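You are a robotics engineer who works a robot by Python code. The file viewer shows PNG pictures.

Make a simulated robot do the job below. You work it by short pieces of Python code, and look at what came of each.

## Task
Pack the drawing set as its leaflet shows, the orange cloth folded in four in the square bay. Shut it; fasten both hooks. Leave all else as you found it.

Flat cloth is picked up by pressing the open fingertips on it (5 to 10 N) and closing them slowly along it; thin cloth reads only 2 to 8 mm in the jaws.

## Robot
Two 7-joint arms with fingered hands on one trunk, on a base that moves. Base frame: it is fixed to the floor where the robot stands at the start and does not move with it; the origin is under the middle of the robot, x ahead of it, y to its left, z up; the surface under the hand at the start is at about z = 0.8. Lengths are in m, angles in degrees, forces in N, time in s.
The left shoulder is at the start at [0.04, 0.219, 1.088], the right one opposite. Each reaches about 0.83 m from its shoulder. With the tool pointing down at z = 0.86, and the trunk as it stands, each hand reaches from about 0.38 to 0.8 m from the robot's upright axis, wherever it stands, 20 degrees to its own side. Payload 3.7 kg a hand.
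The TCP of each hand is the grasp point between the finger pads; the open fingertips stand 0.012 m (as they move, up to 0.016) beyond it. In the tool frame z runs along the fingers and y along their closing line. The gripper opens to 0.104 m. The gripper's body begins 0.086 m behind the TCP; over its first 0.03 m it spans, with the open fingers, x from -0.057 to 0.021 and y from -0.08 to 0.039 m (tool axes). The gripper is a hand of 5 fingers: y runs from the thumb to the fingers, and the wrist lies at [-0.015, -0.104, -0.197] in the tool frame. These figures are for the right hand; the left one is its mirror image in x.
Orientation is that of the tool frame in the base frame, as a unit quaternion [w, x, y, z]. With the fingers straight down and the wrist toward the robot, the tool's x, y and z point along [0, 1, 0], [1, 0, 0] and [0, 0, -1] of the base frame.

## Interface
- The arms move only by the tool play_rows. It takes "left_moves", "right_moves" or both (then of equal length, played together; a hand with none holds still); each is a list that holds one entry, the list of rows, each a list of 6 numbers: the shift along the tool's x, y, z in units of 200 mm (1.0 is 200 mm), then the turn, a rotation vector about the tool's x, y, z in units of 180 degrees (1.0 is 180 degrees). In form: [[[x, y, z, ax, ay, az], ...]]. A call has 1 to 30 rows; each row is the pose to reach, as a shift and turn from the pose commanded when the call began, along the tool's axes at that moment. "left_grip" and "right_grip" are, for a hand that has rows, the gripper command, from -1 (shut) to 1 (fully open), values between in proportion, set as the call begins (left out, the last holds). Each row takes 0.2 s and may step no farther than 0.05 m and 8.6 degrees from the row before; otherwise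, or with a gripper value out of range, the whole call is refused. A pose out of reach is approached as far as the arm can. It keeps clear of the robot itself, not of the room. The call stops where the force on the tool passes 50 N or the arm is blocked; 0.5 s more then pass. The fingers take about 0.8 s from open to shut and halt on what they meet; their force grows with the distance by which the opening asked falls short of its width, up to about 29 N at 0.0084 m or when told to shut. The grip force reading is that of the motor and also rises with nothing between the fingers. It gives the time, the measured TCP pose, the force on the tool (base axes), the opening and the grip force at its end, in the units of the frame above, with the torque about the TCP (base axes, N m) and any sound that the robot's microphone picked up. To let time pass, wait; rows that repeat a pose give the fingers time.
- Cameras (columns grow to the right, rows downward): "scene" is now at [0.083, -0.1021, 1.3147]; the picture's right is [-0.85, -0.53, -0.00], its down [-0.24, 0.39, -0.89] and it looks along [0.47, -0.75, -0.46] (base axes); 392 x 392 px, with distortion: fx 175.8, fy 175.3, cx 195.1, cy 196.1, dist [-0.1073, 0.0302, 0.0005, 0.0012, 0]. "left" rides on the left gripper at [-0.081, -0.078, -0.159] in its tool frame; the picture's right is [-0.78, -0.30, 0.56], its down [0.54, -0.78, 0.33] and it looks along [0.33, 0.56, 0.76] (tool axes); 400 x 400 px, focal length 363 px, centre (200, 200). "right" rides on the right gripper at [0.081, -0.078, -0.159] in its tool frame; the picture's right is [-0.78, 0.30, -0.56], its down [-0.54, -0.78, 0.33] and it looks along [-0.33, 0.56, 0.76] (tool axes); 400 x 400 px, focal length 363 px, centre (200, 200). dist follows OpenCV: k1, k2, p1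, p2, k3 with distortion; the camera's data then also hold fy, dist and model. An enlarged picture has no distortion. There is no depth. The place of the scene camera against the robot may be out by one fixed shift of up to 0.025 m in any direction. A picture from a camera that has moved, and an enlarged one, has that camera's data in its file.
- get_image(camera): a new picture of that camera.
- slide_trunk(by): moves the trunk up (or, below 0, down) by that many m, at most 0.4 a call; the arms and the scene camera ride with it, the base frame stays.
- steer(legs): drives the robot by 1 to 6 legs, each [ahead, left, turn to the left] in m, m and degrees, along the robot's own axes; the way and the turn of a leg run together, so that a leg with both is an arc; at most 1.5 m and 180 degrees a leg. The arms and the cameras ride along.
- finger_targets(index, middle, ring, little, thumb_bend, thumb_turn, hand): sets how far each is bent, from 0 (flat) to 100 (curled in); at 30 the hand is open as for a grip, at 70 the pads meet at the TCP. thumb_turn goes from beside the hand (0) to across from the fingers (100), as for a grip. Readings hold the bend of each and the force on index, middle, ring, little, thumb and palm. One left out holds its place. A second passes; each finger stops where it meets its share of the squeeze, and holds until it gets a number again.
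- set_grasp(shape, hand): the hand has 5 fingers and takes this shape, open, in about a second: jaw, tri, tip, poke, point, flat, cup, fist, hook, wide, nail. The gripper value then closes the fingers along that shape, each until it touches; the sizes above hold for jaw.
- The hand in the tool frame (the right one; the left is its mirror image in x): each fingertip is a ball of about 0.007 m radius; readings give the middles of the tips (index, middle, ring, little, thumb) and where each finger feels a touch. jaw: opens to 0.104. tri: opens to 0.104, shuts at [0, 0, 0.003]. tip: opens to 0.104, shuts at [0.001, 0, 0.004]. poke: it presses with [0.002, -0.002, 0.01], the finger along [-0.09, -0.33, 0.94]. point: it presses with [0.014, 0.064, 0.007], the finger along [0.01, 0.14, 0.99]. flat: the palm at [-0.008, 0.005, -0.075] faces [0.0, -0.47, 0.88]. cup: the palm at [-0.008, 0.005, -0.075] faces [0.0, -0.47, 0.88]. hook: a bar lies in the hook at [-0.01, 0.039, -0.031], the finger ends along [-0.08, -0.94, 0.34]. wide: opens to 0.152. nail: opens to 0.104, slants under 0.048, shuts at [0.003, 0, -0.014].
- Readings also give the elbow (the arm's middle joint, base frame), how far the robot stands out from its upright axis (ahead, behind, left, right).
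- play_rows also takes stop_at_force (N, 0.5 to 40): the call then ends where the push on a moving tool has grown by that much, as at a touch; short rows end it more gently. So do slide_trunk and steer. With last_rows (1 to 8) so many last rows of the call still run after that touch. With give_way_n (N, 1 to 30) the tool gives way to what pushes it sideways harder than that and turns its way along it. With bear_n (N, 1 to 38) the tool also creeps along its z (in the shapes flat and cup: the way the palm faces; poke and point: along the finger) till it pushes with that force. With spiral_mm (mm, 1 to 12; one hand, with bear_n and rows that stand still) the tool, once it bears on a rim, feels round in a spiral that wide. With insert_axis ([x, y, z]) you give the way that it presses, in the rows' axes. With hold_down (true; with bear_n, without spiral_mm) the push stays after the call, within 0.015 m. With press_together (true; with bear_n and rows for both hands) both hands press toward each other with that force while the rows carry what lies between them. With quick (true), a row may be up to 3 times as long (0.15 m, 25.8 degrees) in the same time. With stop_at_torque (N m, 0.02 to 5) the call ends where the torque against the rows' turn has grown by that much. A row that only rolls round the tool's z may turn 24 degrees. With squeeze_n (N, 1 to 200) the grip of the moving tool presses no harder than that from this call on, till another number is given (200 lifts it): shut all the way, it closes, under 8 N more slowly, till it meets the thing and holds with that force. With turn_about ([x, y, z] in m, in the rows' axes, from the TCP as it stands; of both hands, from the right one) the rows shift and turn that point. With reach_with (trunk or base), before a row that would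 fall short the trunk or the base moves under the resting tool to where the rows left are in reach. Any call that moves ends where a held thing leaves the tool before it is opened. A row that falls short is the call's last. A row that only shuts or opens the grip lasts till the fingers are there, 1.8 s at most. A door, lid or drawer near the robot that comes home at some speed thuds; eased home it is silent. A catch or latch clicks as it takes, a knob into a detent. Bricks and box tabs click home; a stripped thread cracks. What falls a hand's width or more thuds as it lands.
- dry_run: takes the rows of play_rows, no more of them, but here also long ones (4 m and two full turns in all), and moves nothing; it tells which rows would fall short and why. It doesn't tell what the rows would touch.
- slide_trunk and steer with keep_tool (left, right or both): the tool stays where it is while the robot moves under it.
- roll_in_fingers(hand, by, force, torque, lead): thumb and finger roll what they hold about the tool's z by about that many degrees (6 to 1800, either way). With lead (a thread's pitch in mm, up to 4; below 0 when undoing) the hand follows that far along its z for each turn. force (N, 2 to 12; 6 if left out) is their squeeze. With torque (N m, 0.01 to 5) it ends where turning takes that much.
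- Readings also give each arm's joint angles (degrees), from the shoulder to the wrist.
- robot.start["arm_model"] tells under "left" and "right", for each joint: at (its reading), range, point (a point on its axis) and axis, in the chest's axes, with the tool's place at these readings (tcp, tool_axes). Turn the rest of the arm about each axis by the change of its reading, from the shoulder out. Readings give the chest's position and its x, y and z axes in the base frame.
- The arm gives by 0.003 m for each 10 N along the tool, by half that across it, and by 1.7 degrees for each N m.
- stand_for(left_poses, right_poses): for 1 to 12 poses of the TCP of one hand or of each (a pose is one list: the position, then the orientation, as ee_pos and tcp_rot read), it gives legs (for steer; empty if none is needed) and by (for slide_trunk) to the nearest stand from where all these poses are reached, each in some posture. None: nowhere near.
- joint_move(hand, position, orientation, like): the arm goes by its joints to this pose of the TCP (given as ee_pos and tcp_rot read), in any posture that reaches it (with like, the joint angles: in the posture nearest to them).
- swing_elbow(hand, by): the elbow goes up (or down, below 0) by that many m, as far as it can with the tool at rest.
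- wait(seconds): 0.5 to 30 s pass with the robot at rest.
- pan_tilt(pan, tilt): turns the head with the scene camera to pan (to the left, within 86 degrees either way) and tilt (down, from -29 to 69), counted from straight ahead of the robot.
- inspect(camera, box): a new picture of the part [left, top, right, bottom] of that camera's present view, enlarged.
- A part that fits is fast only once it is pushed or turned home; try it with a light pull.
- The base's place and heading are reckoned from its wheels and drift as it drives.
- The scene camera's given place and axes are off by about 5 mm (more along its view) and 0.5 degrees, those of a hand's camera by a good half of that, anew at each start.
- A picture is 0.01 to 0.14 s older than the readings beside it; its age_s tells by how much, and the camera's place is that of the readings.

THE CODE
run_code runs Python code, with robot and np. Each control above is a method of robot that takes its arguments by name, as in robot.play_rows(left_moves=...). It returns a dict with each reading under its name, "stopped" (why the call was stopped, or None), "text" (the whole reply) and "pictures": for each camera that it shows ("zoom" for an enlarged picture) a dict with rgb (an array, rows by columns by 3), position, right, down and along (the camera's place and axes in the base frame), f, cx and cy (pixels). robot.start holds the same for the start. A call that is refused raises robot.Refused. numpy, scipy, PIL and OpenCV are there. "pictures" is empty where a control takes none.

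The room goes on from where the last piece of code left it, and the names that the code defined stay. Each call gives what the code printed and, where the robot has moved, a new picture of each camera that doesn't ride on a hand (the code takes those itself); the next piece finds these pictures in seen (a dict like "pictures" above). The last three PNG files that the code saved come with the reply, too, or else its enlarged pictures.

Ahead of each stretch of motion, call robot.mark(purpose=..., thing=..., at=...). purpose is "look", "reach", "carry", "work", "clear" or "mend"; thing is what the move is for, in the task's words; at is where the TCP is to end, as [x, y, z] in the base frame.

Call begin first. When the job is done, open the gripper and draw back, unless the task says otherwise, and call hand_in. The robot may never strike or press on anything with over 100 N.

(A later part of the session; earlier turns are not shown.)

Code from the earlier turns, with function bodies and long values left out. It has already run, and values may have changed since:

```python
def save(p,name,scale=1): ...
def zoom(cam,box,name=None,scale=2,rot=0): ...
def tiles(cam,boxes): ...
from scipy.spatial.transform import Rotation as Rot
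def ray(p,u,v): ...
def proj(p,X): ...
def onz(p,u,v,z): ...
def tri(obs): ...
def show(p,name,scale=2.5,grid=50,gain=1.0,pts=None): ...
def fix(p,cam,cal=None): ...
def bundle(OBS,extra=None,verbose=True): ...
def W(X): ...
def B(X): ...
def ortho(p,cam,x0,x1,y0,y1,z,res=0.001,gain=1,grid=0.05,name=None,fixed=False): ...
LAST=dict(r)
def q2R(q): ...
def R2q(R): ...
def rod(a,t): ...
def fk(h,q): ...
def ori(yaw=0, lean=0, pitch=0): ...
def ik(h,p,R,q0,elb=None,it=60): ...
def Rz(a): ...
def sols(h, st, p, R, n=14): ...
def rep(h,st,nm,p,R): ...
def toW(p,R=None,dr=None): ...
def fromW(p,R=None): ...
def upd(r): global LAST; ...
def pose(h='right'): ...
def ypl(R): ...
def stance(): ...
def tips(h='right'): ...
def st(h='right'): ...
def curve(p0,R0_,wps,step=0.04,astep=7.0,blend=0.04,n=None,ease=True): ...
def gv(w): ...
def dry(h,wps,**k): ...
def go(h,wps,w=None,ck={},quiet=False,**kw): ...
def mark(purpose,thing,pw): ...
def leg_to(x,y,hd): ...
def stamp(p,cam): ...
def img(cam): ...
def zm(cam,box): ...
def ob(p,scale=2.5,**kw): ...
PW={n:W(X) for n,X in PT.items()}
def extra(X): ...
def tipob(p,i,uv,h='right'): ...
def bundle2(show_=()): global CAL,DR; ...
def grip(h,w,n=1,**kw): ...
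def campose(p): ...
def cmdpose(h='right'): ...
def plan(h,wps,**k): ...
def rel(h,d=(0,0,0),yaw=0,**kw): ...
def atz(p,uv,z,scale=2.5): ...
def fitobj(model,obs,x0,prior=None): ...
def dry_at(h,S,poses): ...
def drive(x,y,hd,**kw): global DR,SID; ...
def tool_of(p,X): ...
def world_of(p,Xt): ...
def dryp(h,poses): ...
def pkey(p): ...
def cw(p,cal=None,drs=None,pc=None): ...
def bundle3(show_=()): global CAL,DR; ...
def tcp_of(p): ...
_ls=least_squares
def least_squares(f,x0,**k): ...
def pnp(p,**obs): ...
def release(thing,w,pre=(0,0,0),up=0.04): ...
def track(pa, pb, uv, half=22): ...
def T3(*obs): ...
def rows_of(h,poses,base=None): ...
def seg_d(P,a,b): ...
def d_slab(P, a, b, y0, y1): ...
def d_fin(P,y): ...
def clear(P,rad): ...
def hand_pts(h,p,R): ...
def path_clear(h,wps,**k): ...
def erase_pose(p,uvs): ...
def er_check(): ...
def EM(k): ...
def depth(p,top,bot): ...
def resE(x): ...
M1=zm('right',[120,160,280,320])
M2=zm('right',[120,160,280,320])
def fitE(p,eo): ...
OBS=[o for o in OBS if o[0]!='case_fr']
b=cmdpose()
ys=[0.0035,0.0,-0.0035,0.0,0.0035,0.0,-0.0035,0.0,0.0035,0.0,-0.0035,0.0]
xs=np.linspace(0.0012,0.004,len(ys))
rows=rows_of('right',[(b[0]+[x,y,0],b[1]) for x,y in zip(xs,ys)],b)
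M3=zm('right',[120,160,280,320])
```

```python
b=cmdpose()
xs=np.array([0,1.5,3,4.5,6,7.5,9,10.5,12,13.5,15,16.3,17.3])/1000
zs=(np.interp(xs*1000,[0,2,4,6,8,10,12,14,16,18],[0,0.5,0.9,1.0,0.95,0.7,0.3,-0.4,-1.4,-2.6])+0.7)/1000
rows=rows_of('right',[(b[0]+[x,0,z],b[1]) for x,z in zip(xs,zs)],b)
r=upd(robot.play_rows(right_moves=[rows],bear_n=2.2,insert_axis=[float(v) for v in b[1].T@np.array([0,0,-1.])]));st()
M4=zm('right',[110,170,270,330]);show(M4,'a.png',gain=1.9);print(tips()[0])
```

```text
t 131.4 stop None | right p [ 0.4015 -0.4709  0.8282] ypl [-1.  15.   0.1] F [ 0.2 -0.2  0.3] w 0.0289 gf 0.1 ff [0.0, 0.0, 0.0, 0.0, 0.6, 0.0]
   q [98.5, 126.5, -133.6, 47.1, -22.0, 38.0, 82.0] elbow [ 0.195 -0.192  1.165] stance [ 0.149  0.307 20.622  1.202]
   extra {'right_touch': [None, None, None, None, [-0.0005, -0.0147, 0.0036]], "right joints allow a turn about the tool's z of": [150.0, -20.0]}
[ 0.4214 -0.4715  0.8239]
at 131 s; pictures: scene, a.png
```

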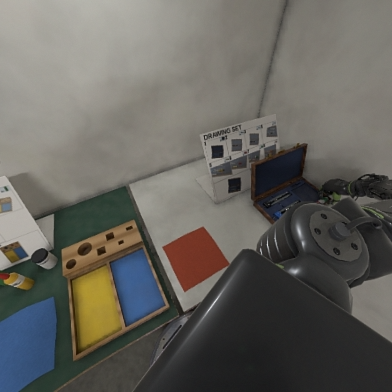

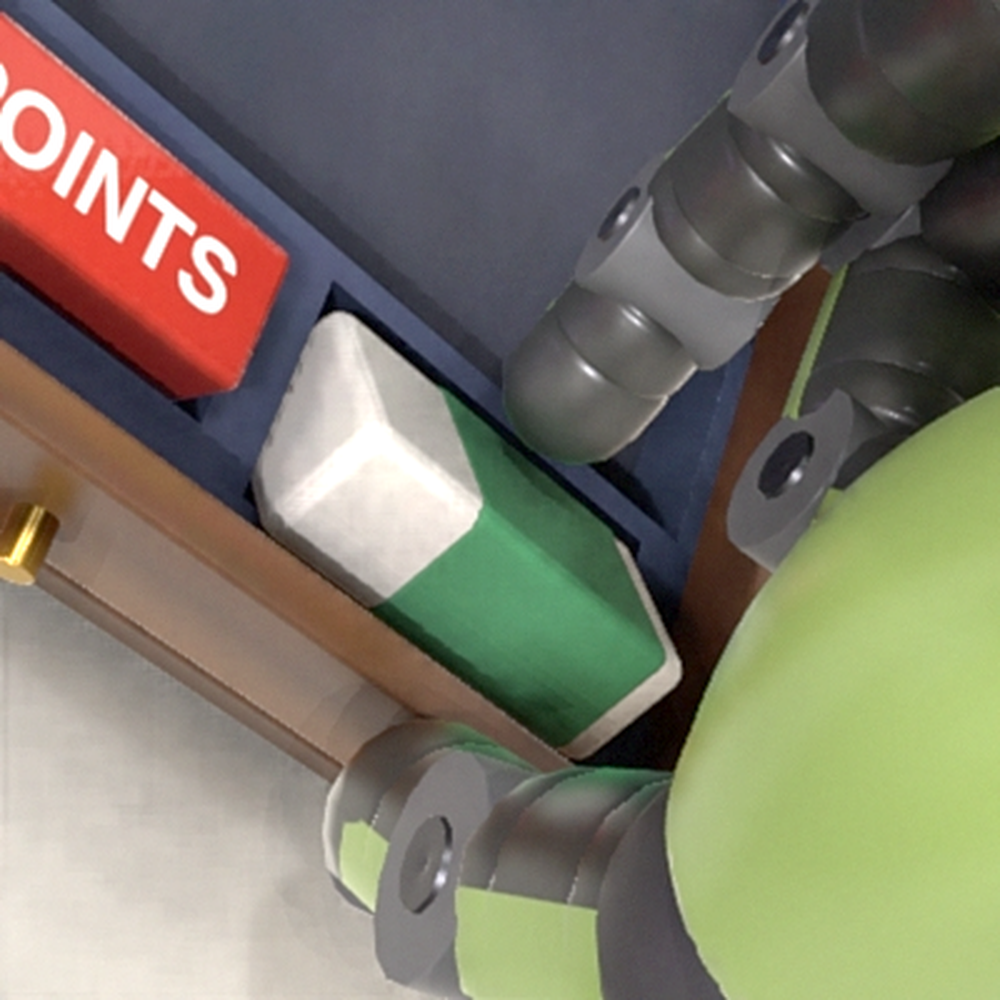

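```python
b=cmdpose();print(b[0])
x0=b[0][0];y0=-0.4706
pts=[(x0-0.001,0.833),(x0,0.8378),(0.409,0.8378),(0.4145,0.8375),(0.418,0.837),(0.421,0.8365),(0.424,0.836),(0.427,0.8357),(0.430,0.8355),(0.433,0.8355)]
rows=rows_of('right',[([x,y0,z],b[1]) for x,z in pts],b)
r=upd(robot.play_rows(right_moves=[rows],stop_at_force=6));st()
M5=zm('right',[90,190,250,350]);show(M5,'a.png',gain=1.9);print(tips()[4])
```

```text
[ 0.4028 -0.4705  0.828 ]
t 134.0 stop None | right p [ 0.4311 -0.4692  0.837 ] ypl [-1.  15.3 -0.2] F [-3.7 -0.6  4. ] w 0.0297 gf 0.0 ff [0.1, 0.0, 0.0, 0.1, 4.4, 0.0]
   q [96.5, 122.9, -133.5, 47.3, -21.4, 36.5, 85.4] elbow [ 0.217 -0.194  1.171] stance [ 0.149  0.307 20.622  1.202]
   extra {'right_touch': [None, None, None, None, [0.002, -0.028, 0.0122]], "right joints allow a turn about the tool's z of": [160.0, -20.0]}
[ 0.4067 -0.4698  0.8348]
at 134 s; pictures: scene, a.png
```

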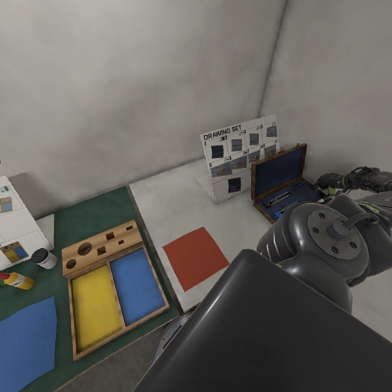

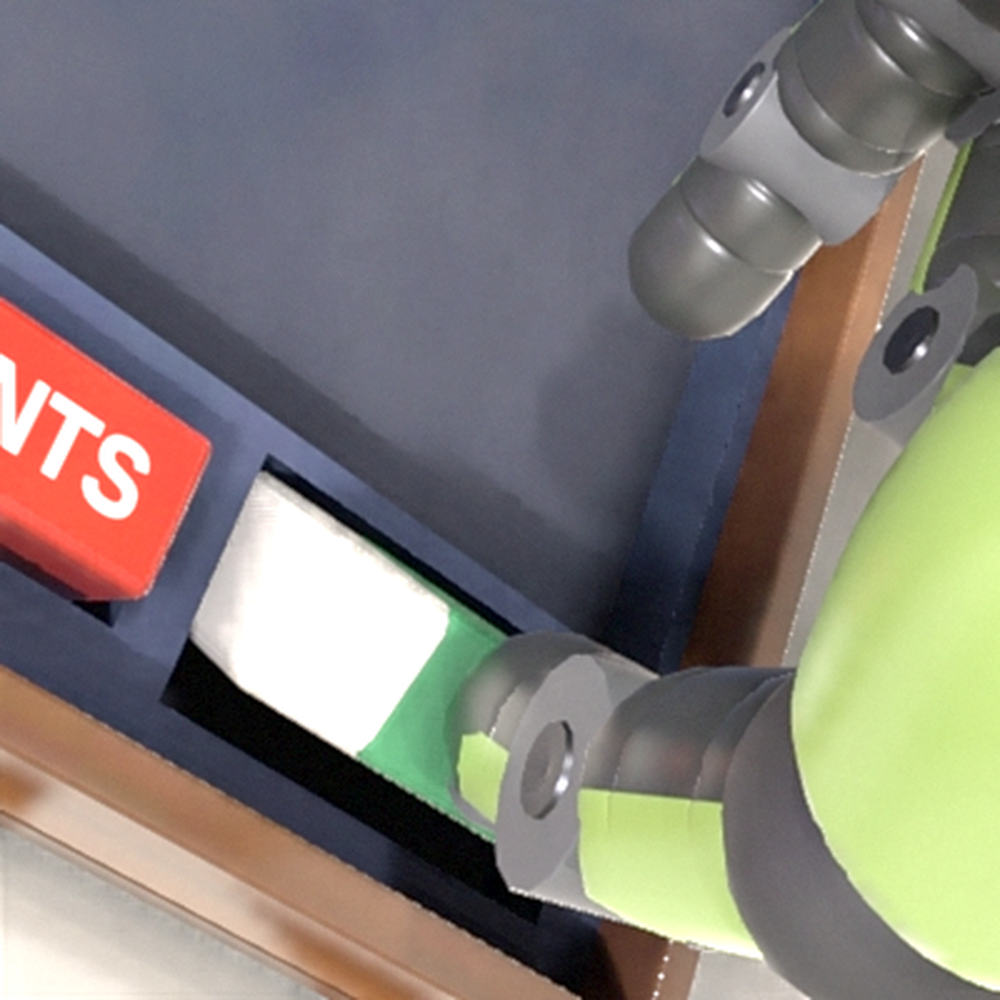

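```python
pnp(M5,er_bl=(268,454),er_fl=(161,701),pts_fr=(111,627),er_fr=(536,922))
def fit2(p,eo,th0=1.1):
    def res(x):
        R=Rot.from_rotvec([0,x[3],0]).as_matrix();w,h=0.0093,0.0059;out=[];q=cw(p)
        for n,c in zip('abc',[(w,h),(-w,h),(-w,-h)]):
            for i,y in enumerate((0.0080,-0.0185)):
                if f'{n}{i}' in eo: out+=list((proj(q,x[:3]+R@np.array([c[0],y,c[1]]))-np.array(eo[f'{n}{i}'])/2.5)/1.5)
        return out+[(x[1]+0.4718)/0.0007]
    s_=_ls(res,np.r_[.41,-.472,.815,th0],x_scale=0.001);x=s_.x;print(x[:3],np.degrees(x[3]),np.abs(s_.fun).max())
    R_=Rot.from_rotvec([0,x[3],0]).as_matrix();print([(x[:3]+R_@np.array([a,0,b]))[[0,2]].round(4) for a,b in [(.0097,.0059),(-.0097,.0059),(-.0097,-.0059),(.0097,-.0059)]])
fit2(M5,dict(a0=(374,542),b0=(451,606),c0=(358,752)))
print(tcp_of(M5)[0],cmdpose()[0])
```

```text
pnp [-0.3 -0.3 -1. ] [-0.01  0.01  0.15] rms 1.31
[ 0.4094 -0.4716  0.8163] 62.234634869827104 4.382656521042975
[array([0.4191, 0.8104]), array([0.4101, 0.8276]), array([0.3997, 0.8221]), array([0.4087, 0.8049])]
[ 0.4303 -0.4711  0.8362] [ 0.4326 -0.4708  0.8355]
at 134 s; pictures: scene
```

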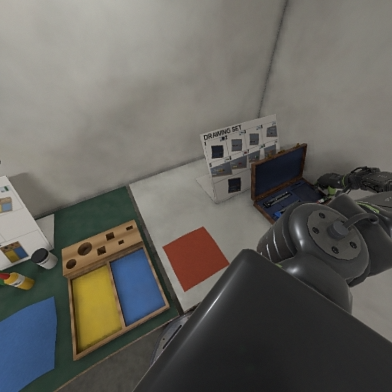

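```python
b=cmdpose()
pts=[(0.434,0.8368),(0.436,0.8373),(0.438,0.8372),(0.440,0.8368),(0.4415,0.8364)]
rows=rows_of('right',[([x,y0,z],b[1]) for x,z in pts],b)
r=upd(robot.play_rows(right_moves=[rows],stop_at_force=6));st()
M6=zm('right',[90,190,250,350]);show(M6,'a.png',gain=1.9);print(tips()[4])
```

```text
t 135.5 stop None | right p [ 0.4434 -0.4683  0.8392] ypl [-0.8 15.1 -0. ] F [1.2 1.2 5.5] w 0.028 gf 0.1 ff [0.1, 0.0, 0.0, 0.0, 5.2, 0.0]
   q [96.7, 121.5, -133.8, 46.8, -21.2, 36.2, 86.3] elbow [ 0.222 -0.197  1.172] stance [ 0.149  0.307 20.622  1.202]
   extra {'right_touch': [None, None, None, None, [0.0031, -0.0248, 0.0113]], "right joints allow a turn about the tool's z of": [160.0, -20.0]}
[ 0.4221 -0.4688  0.837 ]
at 136 s; pictures: scene, a.png
```

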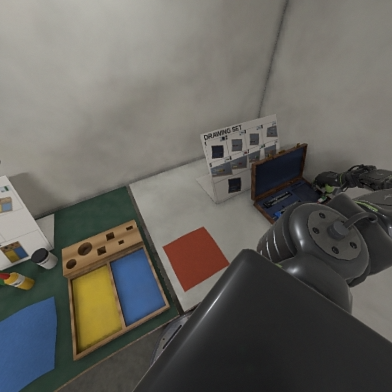

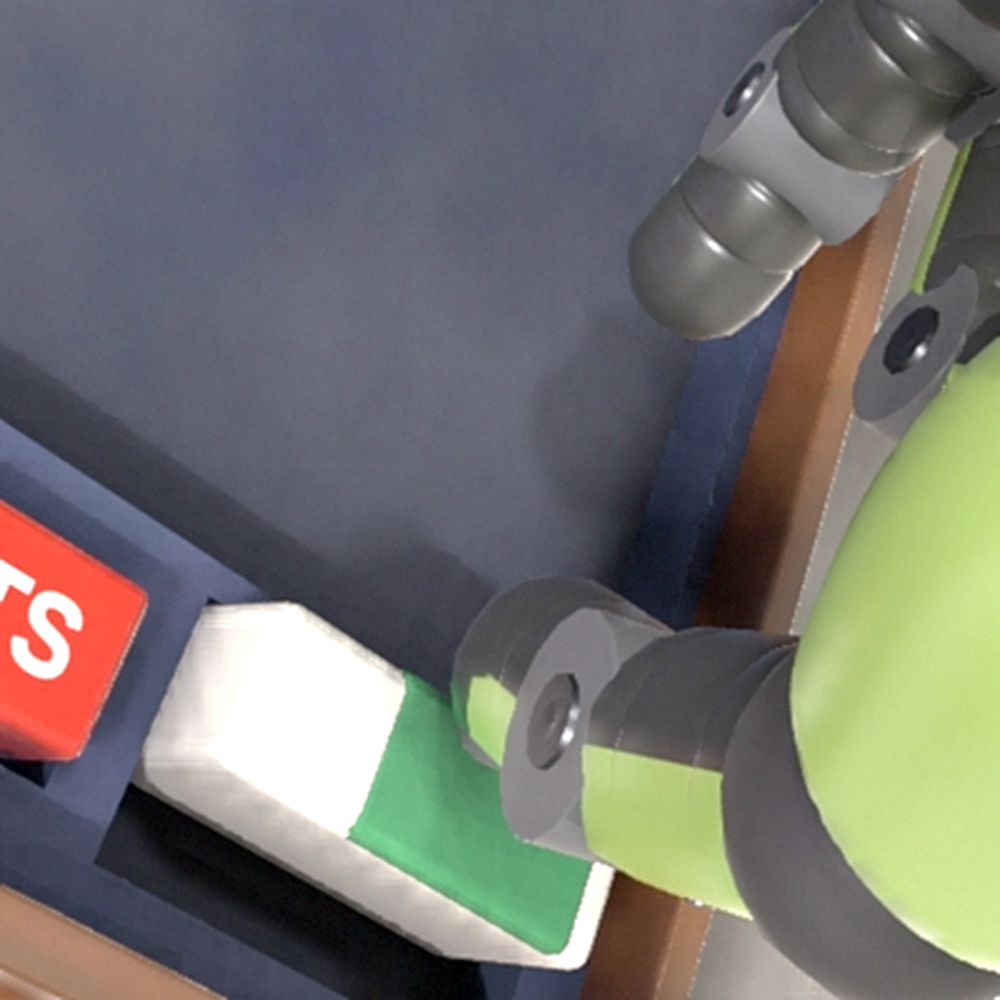

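```python
pnp(M6,er_bl=(208,598),er_fl=(94,861),pts_fr=(43,788))
fit2(M6,dict(b0=(405,674),c0=(349,836),c1=(563,952)),1.4)
print(tcp_of(M6)[0],cmdpose()[0],LAST['right_fingertips'])
```

```text
pnp [-1.   0.  -0.2] [-0.    0.04 -0.03] rms 1.43
[ 0.4118 -0.4712  0.8151] 88.84047556903089 3.3732674242805842
[array([0.4179, 0.8055]), array([0.4175, 0.8249]), array([0.4057, 0.8247]), array([0.4061, 0.8053])]
[ 0.4427 -0.4699  0.8377] [ 0.4419 -0.4705  0.8363] [[0.0009, 0.0199, 0.0042], [-0.0077, -0.0047, -0.047], [-0.0252, -0.0071, -0.0544], [-0.0361, -0.0091, -0.0615], [-0.0002, -0.0213, 0.0023]]
at 136 s; pictures: scene
```

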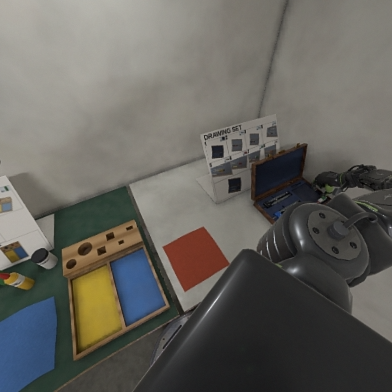

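```python
Rg=ori(-0.5,15,-10)
th=Rg@np.array([0,-0.0168,0.003]);print(th,Rg@np.array([0,0.0148,0.004]))
tx=0.3975-th[0];tz=0.8262-th[2];print(tx,tz)
b=cmdpose()
r=go('right',[(b[0]+[0,0,0.007],b[1]),([tx+0.008,y0,0.843],Rg),([tx,y0,0.841],Rg)],ck=dict(step=0.012,blend=0.004),w=0.017)
M7=zm('right',[90,190,250,350]);show(M7,'a.png',gain=1.9);print(tips()[[0,4]])
```

```text
[-0.0171  0.0001 -0.    ] [ 0.0139 -0.0018 -0.0063]
0.41456514884380935 0.8262358685681511
t 137.0 stop None | right p [ 0.4148 -0.4706  0.8405] ypl [-0.5 14.8 -9.9] F [0.6 0.9 0. ] w 0.0151 gf 0.1 ff [0.0, 0.0, 0.0, 0.0, 0.0, 0.0]
   q [84.9, 118.5, -134.1, 49.7, -22.1, 34.5, 94.7] elbow [ 0.234 -0.199  1.204] stance [ 0.149  0.307 20.622  1.203]
   extra {"right joints allow a turn about the tool's z of": [160.0, -20.0]}
[[ 0.4252 -0.4716  0.8352]
 [ 0.4029 -0.4708  0.8408]]
at 137 s; pictures: scene, a.png
```

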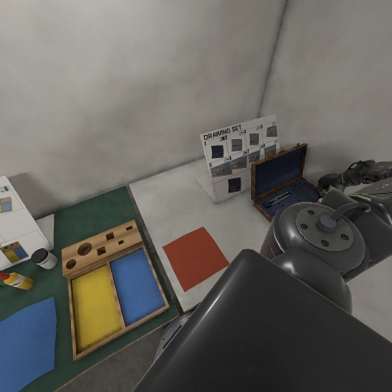

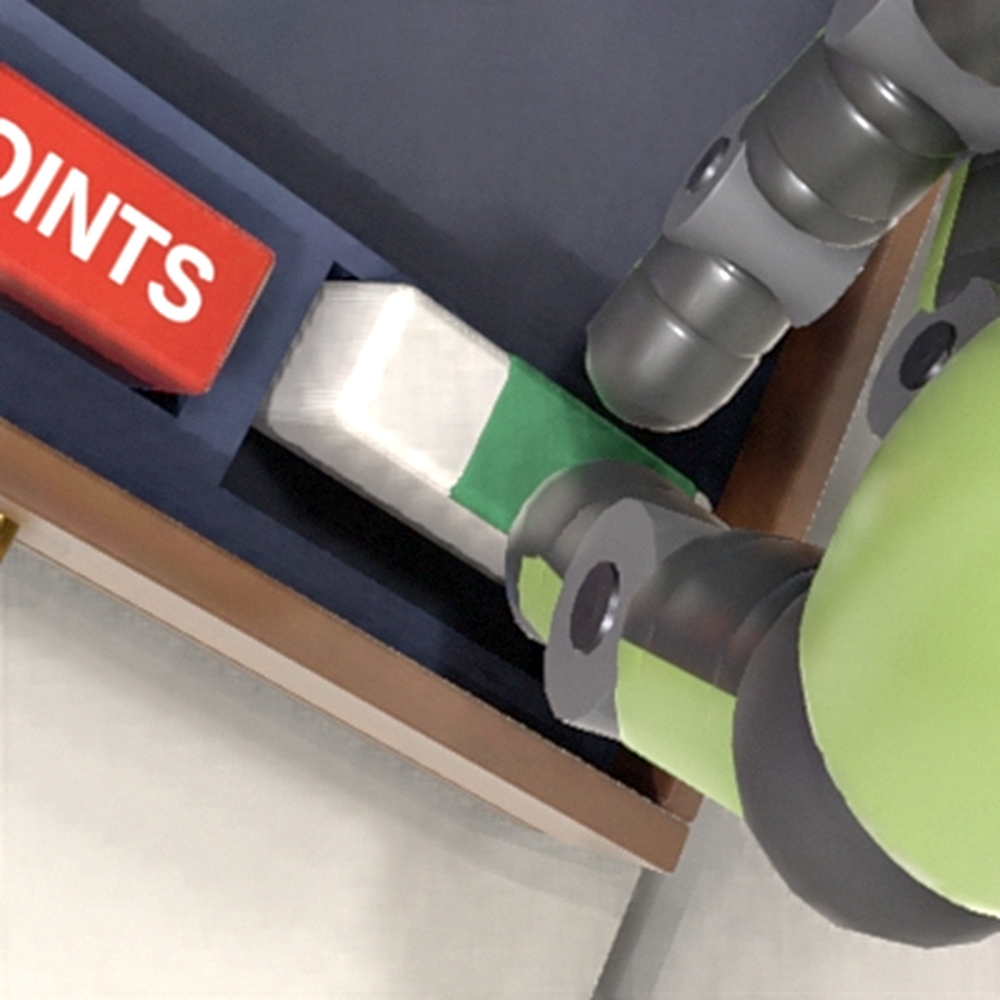

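```python
print(LAST['right_fingertips'],LAST['right_bend'])
pnp(M7,er_bl=(333,260),er_fl=(219,484),pts_fr=(179,416),case_fr=(689,824))
fit2(M7,dict(b0=(510,356),b1=(694,490),c0=(451,495)),1.5)
def ball(p,uv,xt=0.0):
    o,d=ray(cw(p),uv[0]/2.5,uv[1]/2.5);ot=tool_of(p,o);dt=tool_of(p,o+d)-ot;X=ot+dt*(xt-ot[0])/dt[0];return X,world_of(p,X)
print(ball(M7,(657,361)),ball(M7,(580,535)))
print(ball(M1,(504,453)),ball(M4,(570,397)),ball(M4,(405,797)))
d=robot.dry_run(right_moves=[[[0]*6]]);k=[k for k in d if 'fingertips' in k][0];print([toW(x).round(4) for x in d[k]])
```

```text
[[0.0005, 0.0112, 0.0035], [-0.008, -0.004, -0.0504], [-0.0249, -0.0072, -0.0579], [-0.0361, -0.0071, -0.0632], [-0.0004, -0.0117, 0.0018]] [68.0, 95.0, 97.0, 98.0, 65.0, 100.0]
pnp [-0.5 -1.7 -1.1] [-0.   -0.   -0.02] rms 1.49
[ 0.4109 -0.4715  0.8153] 89.7898180270743 3.4233789407794197
[array([0.4168, 0.8057]), array([0.4168, 0.8251]), array([0.405, 0.825]), array([0.405 , 0.8056])]
(array([0.    , 0.0105, 0.0063]), array([ 0.4229, -0.4736,  0.8314])) (array([ 0.    , -0.0067,  0.0092]), array([ 0.4055, -0.4734,  0.8316]))
(array([0.    , 0.021 , 0.0061]), array([ 0.4033, -0.4732,  0.832 ])) (array([-0.    ,  0.0199,  0.005 ]), array([ 0.4211, -0.4733,  0.8224])) (array([ 0.    , -0.0197,  0.0094]), array([ 0.3816, -0.4738,  0.8183]))
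[array([ 0.425 , -0.4702,  0.836 ]), array([ 0.4188, -0.4651,  0.891 ]), array([ 0.4177, -0.4793,  0.904 ]), array([ 0.4171, -0.4892,  0.912 ]), array([ 0.4025, -0.4701,  0.841 ])]
at 137 s; pictures: scene
```

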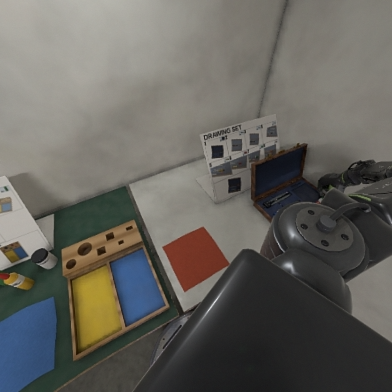

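```python
r=go('right',[([0.4142,y0,0.838],Rg)],ck=dict(n=2),w=0.0215);print(r['right_fingertips'],tips()[[0,4]])
t=tips()
if 0.029<t[0,0]-t[4,0]<0.040:
    dx=0.3982-t[4,0];p,R=cmdpose()
    r=go('right',[([p[0]+dx,y0,0.835],Rg),([p[0]+dx,y0,0.826],Rg)],ck=dict(step=0.004,blend=0.001),stop_at_force=1.8);print(tips()[[0,4]])
M8=zm('right',[90,190,250,350]);show(M8,'a.png',gain=1.9)
```

```text
t 137.9 stop None | right p [ 0.4134 -0.4706  0.8373] ypl [ -0.6  15.2 -10.3] F [-0.2  0.6  0.6] w 0.0179 gf 0.1 ff [0.0, 0.0, 0.0, 0.0, 0.0, 0.0]
   q [85.2, 118.5, -134.7, 49.8, -22.2, 33.8, 94.6] elbow [ 0.234 -0.199  1.204] stance [ 0.149  0.307 20.622  1.203]
   extra {"right joints allow a turn about the tool's z of": [160.0, -20.0]}
[[0.0001, 0.0166, 0.0035], [-0.008, -0.0041, -0.0477], [-0.0252, -0.0062, -0.0552], [-0.0357, -0.0076, -0.0624], [0.0, -0.0179, 0.0049]] [[ 0.4291 -0.4723  0.8311]
 [ 0.3949 -0.4709  0.8357]]
t 139.6 stop stopped in row 5 (right hand): the force on the tool changed by as much as was asked; the commanded pose now lies on the row's line, as far along as the tool got | right p [ 0.4176 -0.4708  0.8277] ypl [ -0.6  15.1 -10.2] F [-1.  -0.1  0.5] w 0.0221 gf 0.1 ff [0.1, 0.1, 0.0, 0.1, 0.5, 0.0]
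   q [88.6, 117.4, -137.9, 48.0, -21.9, 33.6, 94.1] elbow [ 0.244 -0.198  1.191] stance [ 0.149  0.307 20.622  1.203]
   extra {'right_touch': [None, None, None, None, [0.0031, -0.0224, 0.0056]], "right joints allow a turn about the tool's z of": [160.0, -20.0], 'stopped in row 5 (right hand)': "the force on the tool changed by as much as was asked; the commanded pose now lies on the row's line, as far along as the tool got"}
[[ 0.4333 -0.4726  0.8215]
 [ 0.3979 -0.4697  0.8289]]
at 140 s; pictures: scene, a.png
```

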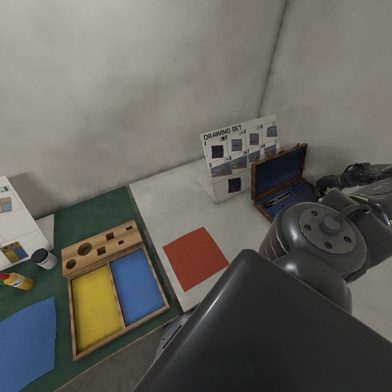

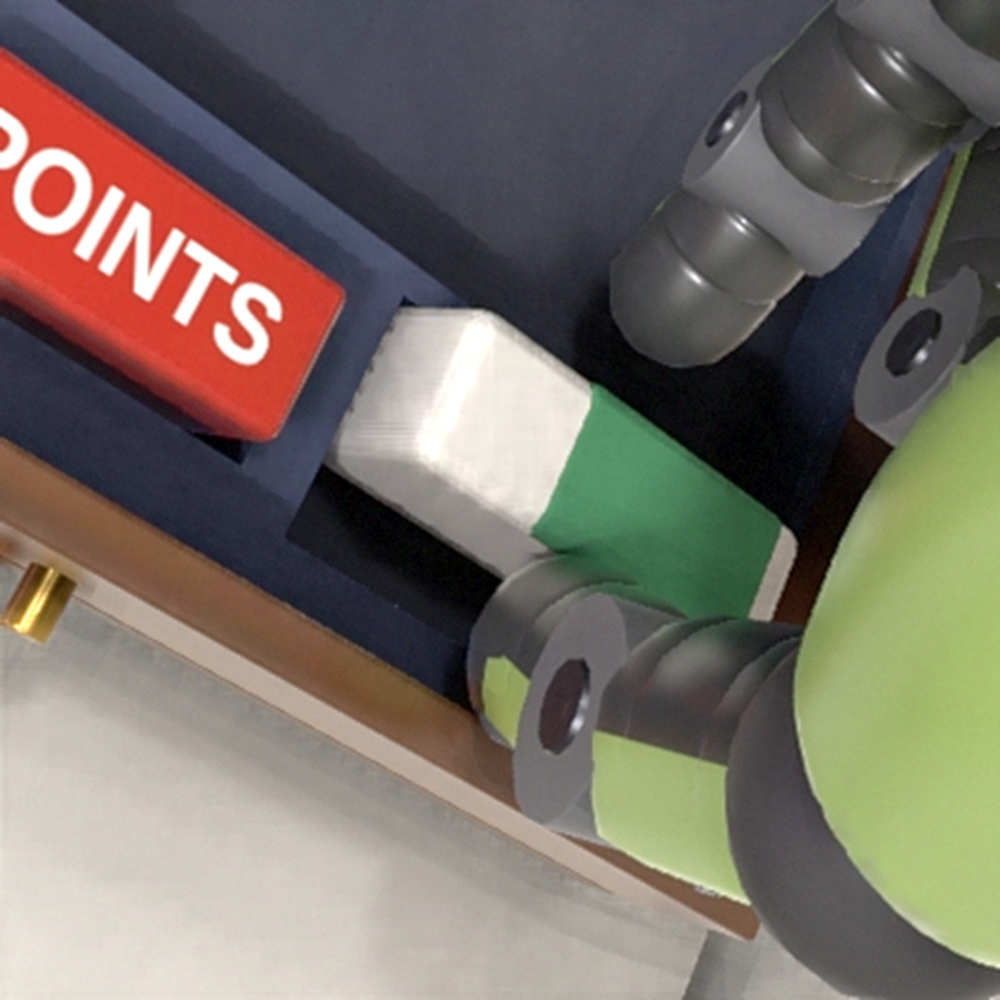

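```python
b=cmdpose()
rows=rows_of('right',[(b[0]+d,b[1]) for d in ([0,0,0],[-0.0007,0,-0.0005],[-0.0014,0,-0.001],[-0.0018,0,-0.0012],[-0.0018,0,-0.0012],[-0.0018,0,-0.0012])],b)
r=upd(robot.play_rows(right_moves=[rows],right_grip=-1,squeeze_n=4));st();print(r['right_fingertips'],tips()[[0,4]])
M9=zm('right',[90,190,250,350]);show(M9,'a.png',gain=1.9)
```

```text
t 141.6 stop None | right p [ 0.4161 -0.4701  0.8278] ypl [ -0.6  15.2 -10.3] F [ 0.8 -0.4  2.8] w 0.008 gf 4.6 ff [5.5, 0.0, 0.1, 0.0, 5.0, 0.0]
   q [88.7, 117.7, -137.9, 48.0, -21.9, 33.7, 93.8] elbow [ 0.24  -0.197  1.191] stance [ 0.149  0.307 20.622  1.203]
   extra {'left_mean force': [0.0, 0.11, 0.14], 'right_mean force': [0.44, -0.77, 2.25], 'right_touch': [[0.0009, 0.0047, 0.006], None, None, None, [0.0016, -0.0095, 0.0056]], "right joints allow a turn about the tool's z of": [160.0, -20.0]}
[[0.0005, 0.0087, 0.004], [-0.008, -0.0035, -0.0549], [-0.0248, -0.0058, -0.062], [-0.0358, -0.0067, -0.0677], [-0.0009, -0.0164, 0.0032]] [[ 0.4239 -0.4712  0.8224]
 [ 0.3994 -0.4709  0.8278]]
at 142 s; pictures: scene, a.png
```

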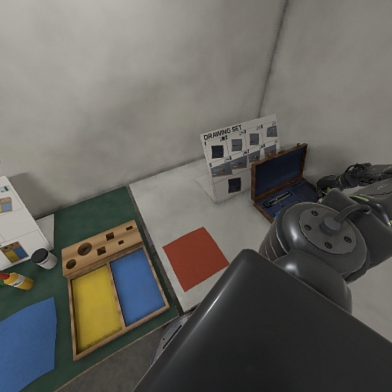

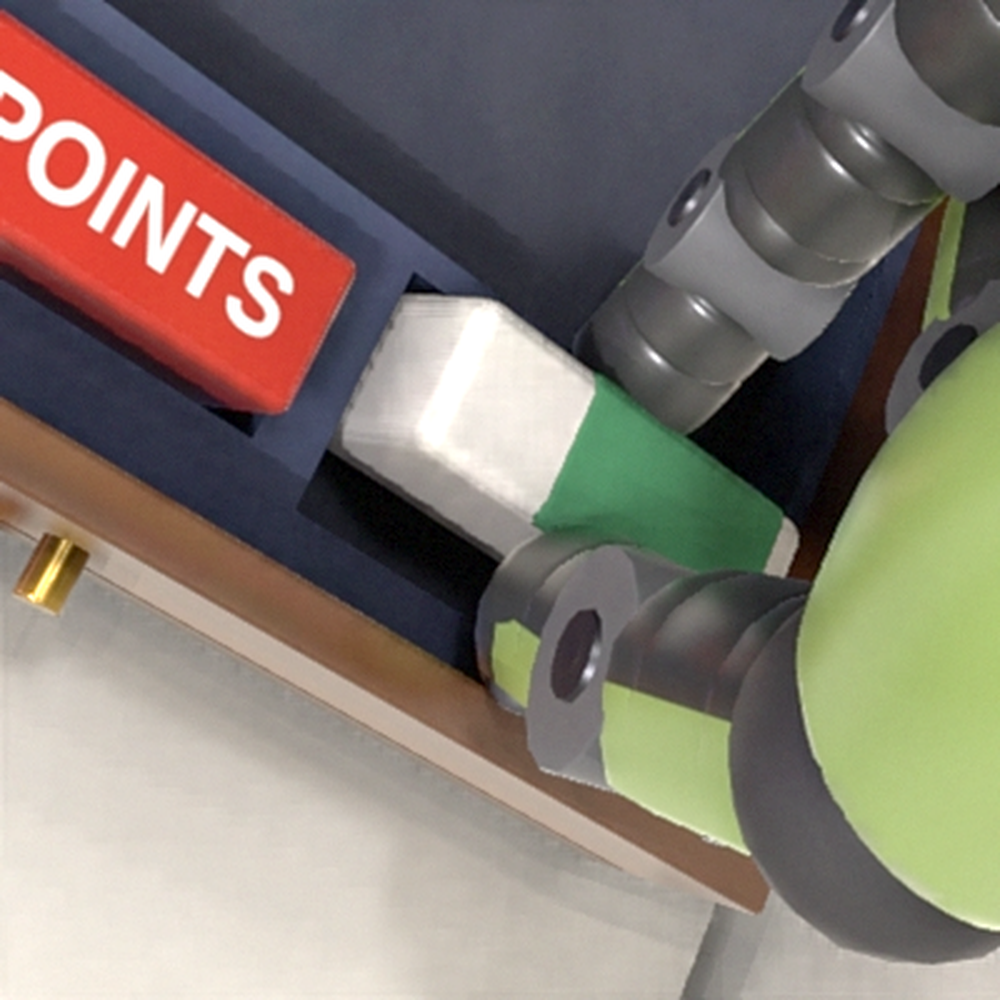

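```python
b=cmdpose()
mark('mend','eraser',[0.485,-0.458,0.829])
r=go('right',[(b[0]+[0,0,0.012],b[1]),(b[0]+[0.005,0,0.021],b[1]),([0.48,-0.458,0.846],b[1]),([0.485,-0.458,0.833],b[1])],ck=dict(step=0.014,blend=0.005))
N1=zm('right',[90,190,250,350]);show(N1,'a.png',gain=1.9)
if r['right_finger forces'][0]>2.5:
    r=go('right',[([0.485,-0.458,0.8255],b[1])],ck=dict(step=0.003),stop_at_force=1.5)
    N2=zm('right',[90,190,250,350]);show(N2,'b.png',gain=1.9)
```

```text
t 144.5 stop None | right p [ 0.4824 -0.458   0.8336] ypl [ -0.6  15.2 -10.3] F [ 1.  -0.1 -0.2] w 0.008 gf 4.5 ff [4.3, 0.1, 0.1, 0.0, 4.0, 0.1]
   q [82.9, 109.3, -136.6, 48.1, -19.0, 30.6, 100.3] elbow [ 0.287 -0.201  1.199] stance [ 0.149  0.307 20.622  1.202]
   extra {'right_touch': [[0.0013, 0.0039, 0.0043], None, None, None, [0.0012, -0.01, 0.0042]], "right joints allow a turn about the tool's z of": [150.0, -10.0]}
t 145.9 stop stopped in row 4 (right hand): the force on the tool changed by as much as was asked; the commanded pose now lies on the row's line, as far along as the tool got | right p [ 0.4849 -0.4582  0.8281] ypl [ -0.6  15.1 -10.2] F [-0.4  0.6  0.9] w 0.0081 gf 4.2 ff [4.2, 0.0, 0.0, 0.1, 4.4, 0.1]
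   q [85.1, 108.6, -139.0, 47.0, -18.3, 30.7, 99.7] elbow [ 0.29  -0.2    1.194] stance [ 0.149  0.307 20.622  1.202]
   extra {'right_touch': [[0.0004, 0.0036, 0.0055], None, None, None, [0.0006, -0.0102, 0.005]], "right joints allow a turn about the tool's z of": [140.0, -10.0], 'stopped in row 4 (right hand)': "the force on the tool changed by as much as was asked; the commanded pose now lies on the row's line, as far along as the tool got"}
at 146 s; pictures: scene, a.png, b.png
```

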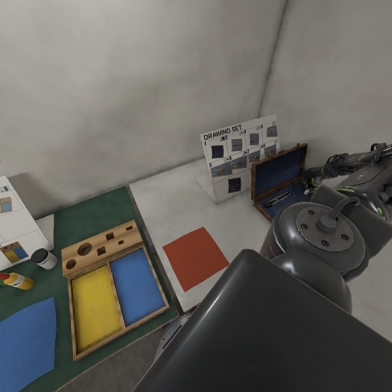

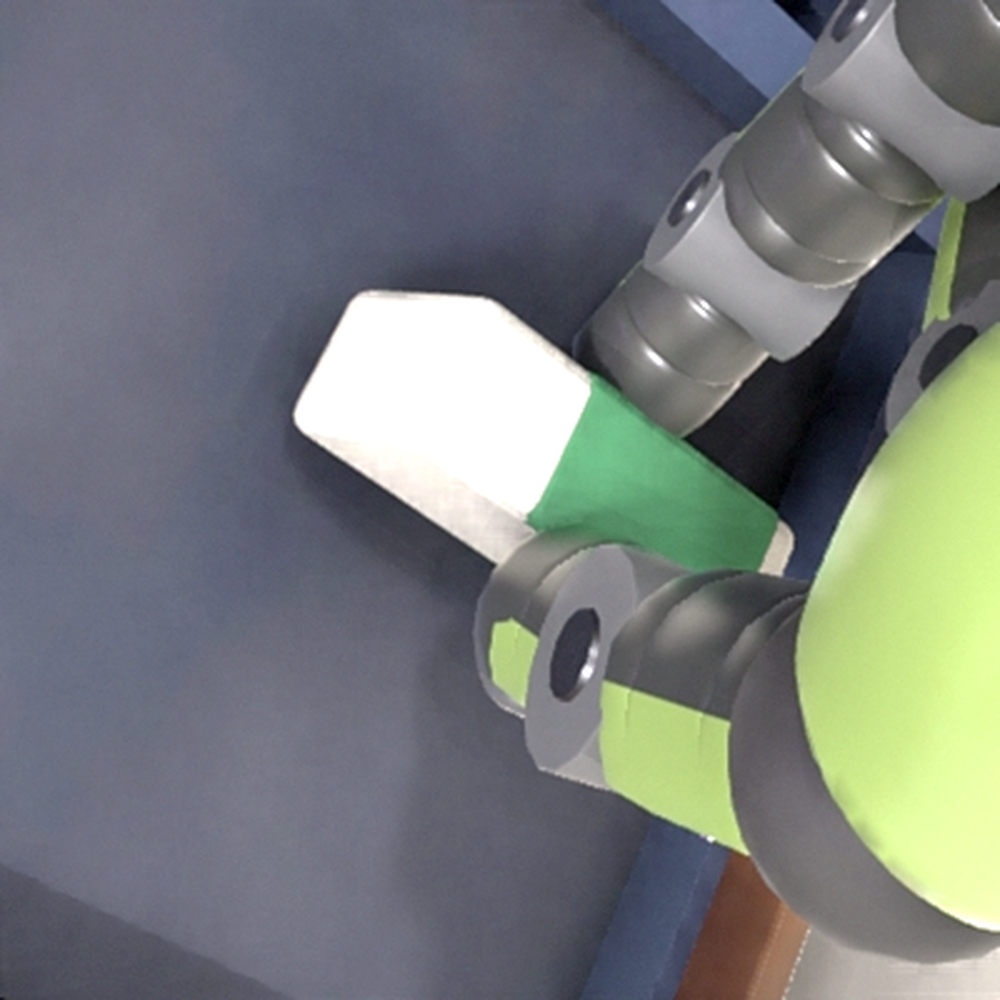

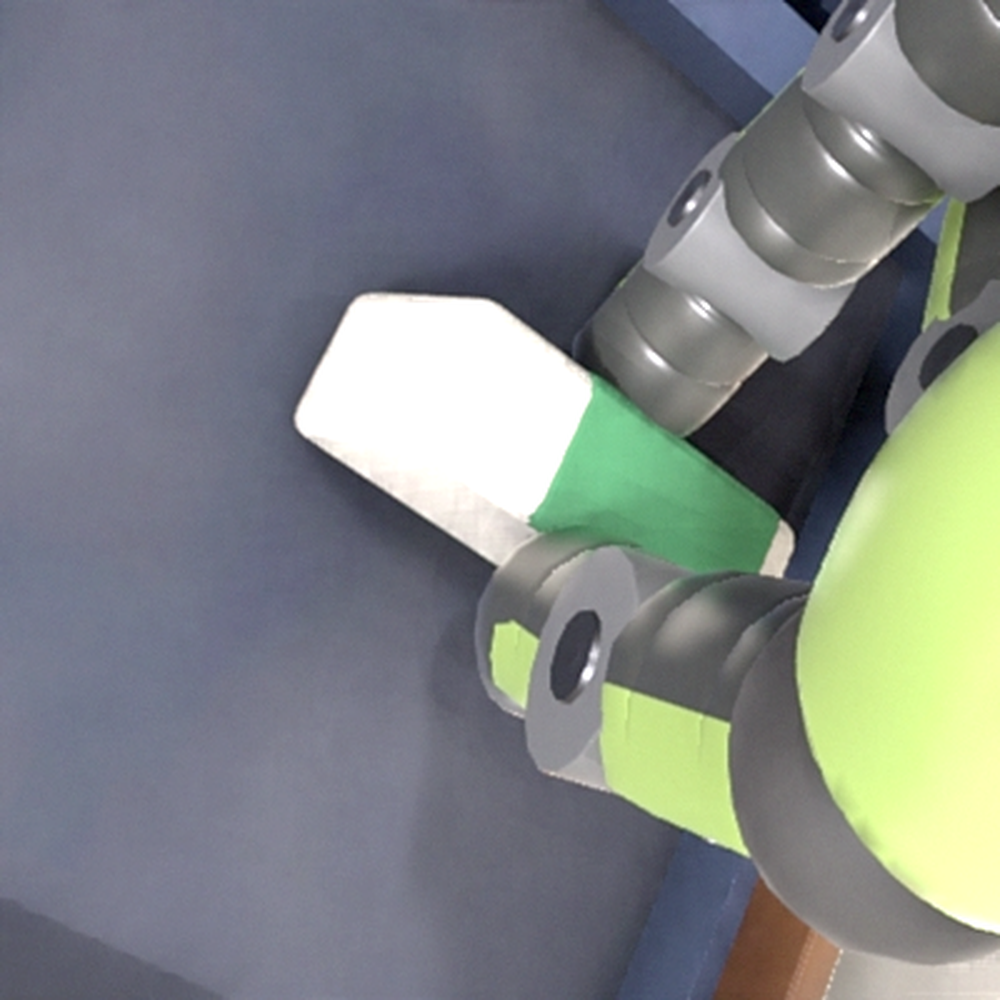

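```python
b=cmdpose();Rl=ori(-0.5,15,0)
ps=[(b[0],b[1])]+curve(b[0],b[1],[([0.455,-0.458,0.8258],Rl)],n=7)
r=upd(robot.play_rows(right_moves=[rows_of('right',ps,b)],right_grip=gv(0.032)));st();print(tips()[[0,4]])
N3=zm('right',[90,190,250,350]);show(N3,'a.png',gain=1.5)
```

```text
t 148.6 stop None | right p [ 0.4536 -0.4574  0.8244] ypl [-0.3 15.  -0. ] F [0.2 0.2 1.3] w 0.0301 gf 0.1 ff [0.0, 0.0, 0.0, 0.0, 0.0, 0.1]
   q [96.0, 120.8, -136.4, 50.1, -17.3, 32.5, 84.5] elbow [ 0.223 -0.194  1.173] stance [ 0.149  0.307 20.622  1.202]
   extra {"right joints allow a turn about the tool's z of": [170.0, -20.0]}
[[ 0.4773 -0.4591  0.8205]
 [ 0.4289 -0.4585  0.8213]]
at 149 s; pictures: scene, a.png
```

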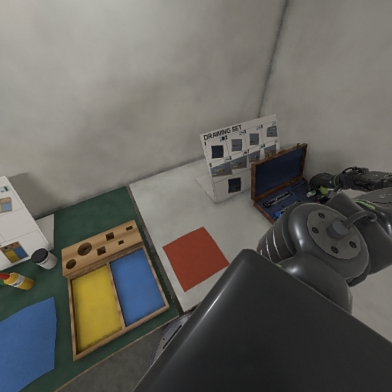

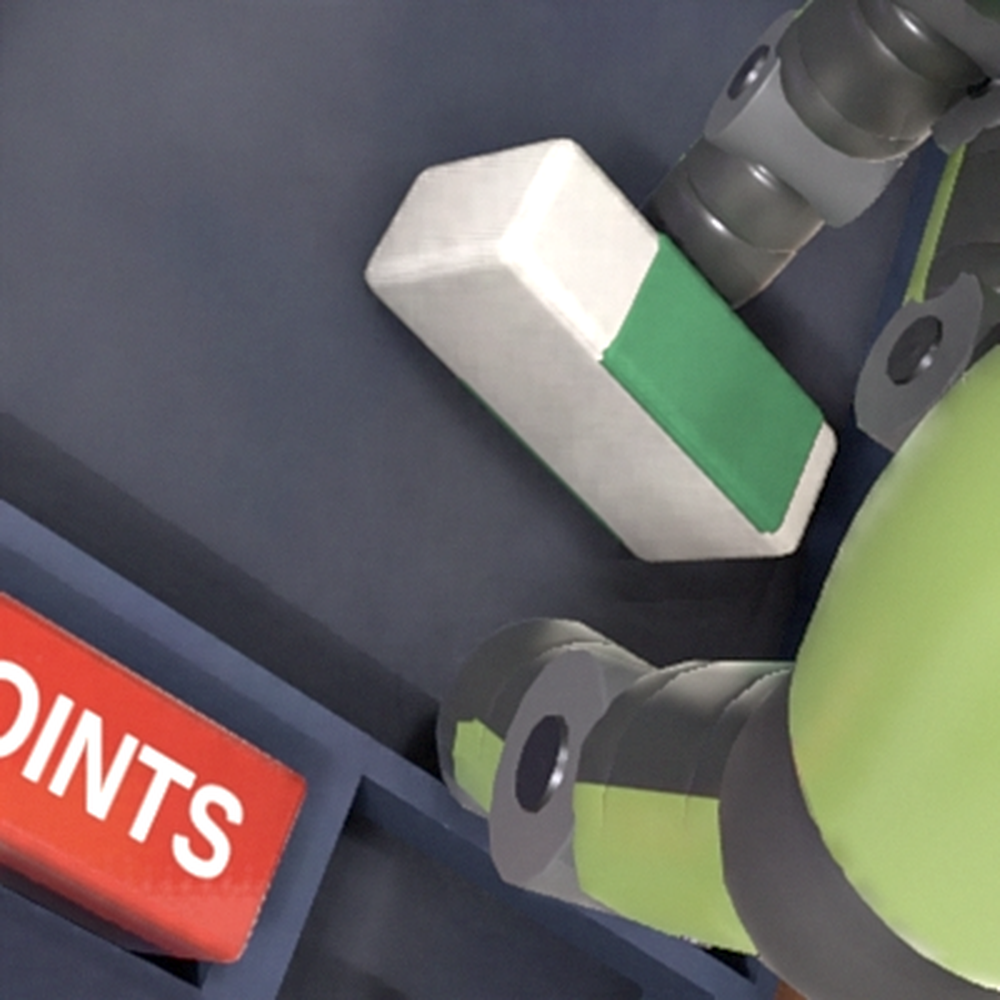

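```python
pnp(N3,er_bl=(363,773),pts_fr=(201,990),er_br=(752,985))
E_={n:atz(N3,uv,0.8245) for n,uv in dict(b0=(661,233),c0=(602,357),b1=(825,420),c1=(770,535)).items()};print(E_)
ax=(E_['b0']+E_['c0']-E_['b1']-E_['c1'])/2;ax/=np.linalg.norm(ax);ywE=np.degrees(np.arctan2(-ax[0],ax[1]))
cE=(E_['b0']+E_['c0'])/2-0.008*ax;print(cE,ywE,tcp_of(N3)[0],cmdpose()[0])
print(path_clear('right',[([cE[0]+0.001,cE[1],0.822],ori(ywE,15,-18))]))
```

```text
pnp [ 1.6 -4.5 -3.5] [ 0.69  0.03 -0.27] rms 3.64
{'b0': array([ 0.4665, -0.4492,  0.8245]), 'c0': array([ 0.4533, -0.4478,  0.8245]), 'b1': array([ 0.4631, -0.4746,  0.8245]), 'c1': array([ 0.4503, -0.4721,  0.8245])}
[ 0.4589 -0.4564  0.8245] -7.363393074264418 [ 0.4536 -0.462   0.8187] [ 0.4549 -0.4581  0.8259]
{'back': 0.432, 'right': 0.028, 'sheet': 0.118, 'fin': 0.149, 'lid': 0.039}
0.028
at 149 s; pictures: scene
```

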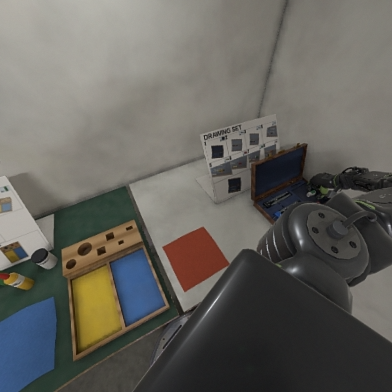

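```python
pnp(N3,er_bl=(363,773),pts_fr=(201,990))
E_={n:atz(N3,uv,0.8245) for n,uv in dict(b0=(661,233),c0=(602,357),b1=(825,420),c1=(770,535)).items()}
ax=(E_['b0']+E_['c0']-E_['b1']-E_['c1'])/2;ax/=np.linalg.norm(ax);ywE=np.degrees(np.arctan2(-ax[0],ax[1]))
cE=(E_['b0']+E_['c0'])/2-0.008*ax;print(cE,ywE,tcp_of(N3)[0],cmdpose()[0])
Rp=ori(ywE,15,-17)
mid=np.array([cE[0],cE[1],0.8195]);tcp=mid-Rp@np.array([0,-0.001,0.0035]);print(tcp,tcp+Rp@[0,0.016,0.004],tcp+Rp@[0,-0.017,0.003])
r=go('right',[(tcp+[0.0005,0,0.0015],Rp)],ck=dict(n=4),w=0.023);print(tips()[[0,4]])
r=grip('right',None,n=4,squeeze_n=4)
N4=zm('right',[90,190,250,350]);show(N4,'a.png',gain=1.5);print(tips()[[0,4]])
```

```text
pnp [-0.1  0.5  0.4] [-0.   -0.04 -0.03] rms 0.65
[ 0.4615 -0.4571  0.8245] -6.603575841785232 [ 0.4526 -0.4583  0.8243] [ 0.4549 -0.4581  0.8259]
[ 0.4636 -0.4566  0.8225] [ 0.4774 -0.4604  0.8142] [ 0.4466 -0.4541  0.8245]
t 150.0 stop None | right p [ 0.4629 -0.4566  0.8241] ypl [ -6.8  15.  -17.1] F [-0.7  0.4  0.7] w 0.0241 gf 0.1 ff [0.7, 0.0, 0.0, 0.0, 0.0, 0.1]
   q [69.4, 104.7, -135.5, 49.3, -17.2, 27.8, 113.0] elbow [ 0.314 -0.199  1.213] stance [ 0.149  0.307 20.622  1.202]
   extra {'right_touch': [[0.0026, 0.0202, 0.0118], None, None, None, None], "right joints allow a turn about the tool's z of": [20.0, -10.0]}
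[[ 0.4781 -0.4608  0.8154]
 [ 0.443  -0.4537  0.8275]]
t 151.5 stop None | right p [ 0.4631 -0.4565  0.8244] ypl [ -6.7  15.2 -17.1] F [ 0.2 -0.2  1.7] w 0.0059 gf 4.0 ff [5.1, 0.0, 0.0, 0.0, 5.3, 0.0]
   q [69.4, 104.7, -135.5, 49.4, -17.2, 27.8, 113.0] elbow [ 0.314 -0.199  1.213] stance [ 0.149  0.307 20.622  1.202]
   extra {'left_mean force': [-0.06, -0.13, 0.09], 'right_mean force': [0.09, -0.08, 0.93], 'right_touch': [[0.0004, 0.0079, 0.0064], None, None, None, [-0.0003, -0.0068, 0.0016]], "right joints allow a turn about the tool's z of": [20.0, -10.0]}
   tips [[0.0011, 0.013, 0.0054], [-0.0093, -0.0033, -0.0541], [-0.0243, -0.0059, -0.0614], [-0.0363, -0.0072, -0.0672], [-0.0004, -0.0122, 0.0048]]
[[ 0.4737 -0.459   0.8154]
 [ 0.45   -0.4556  0.8235]]
at 152 s; pictures: scene, a.png
```

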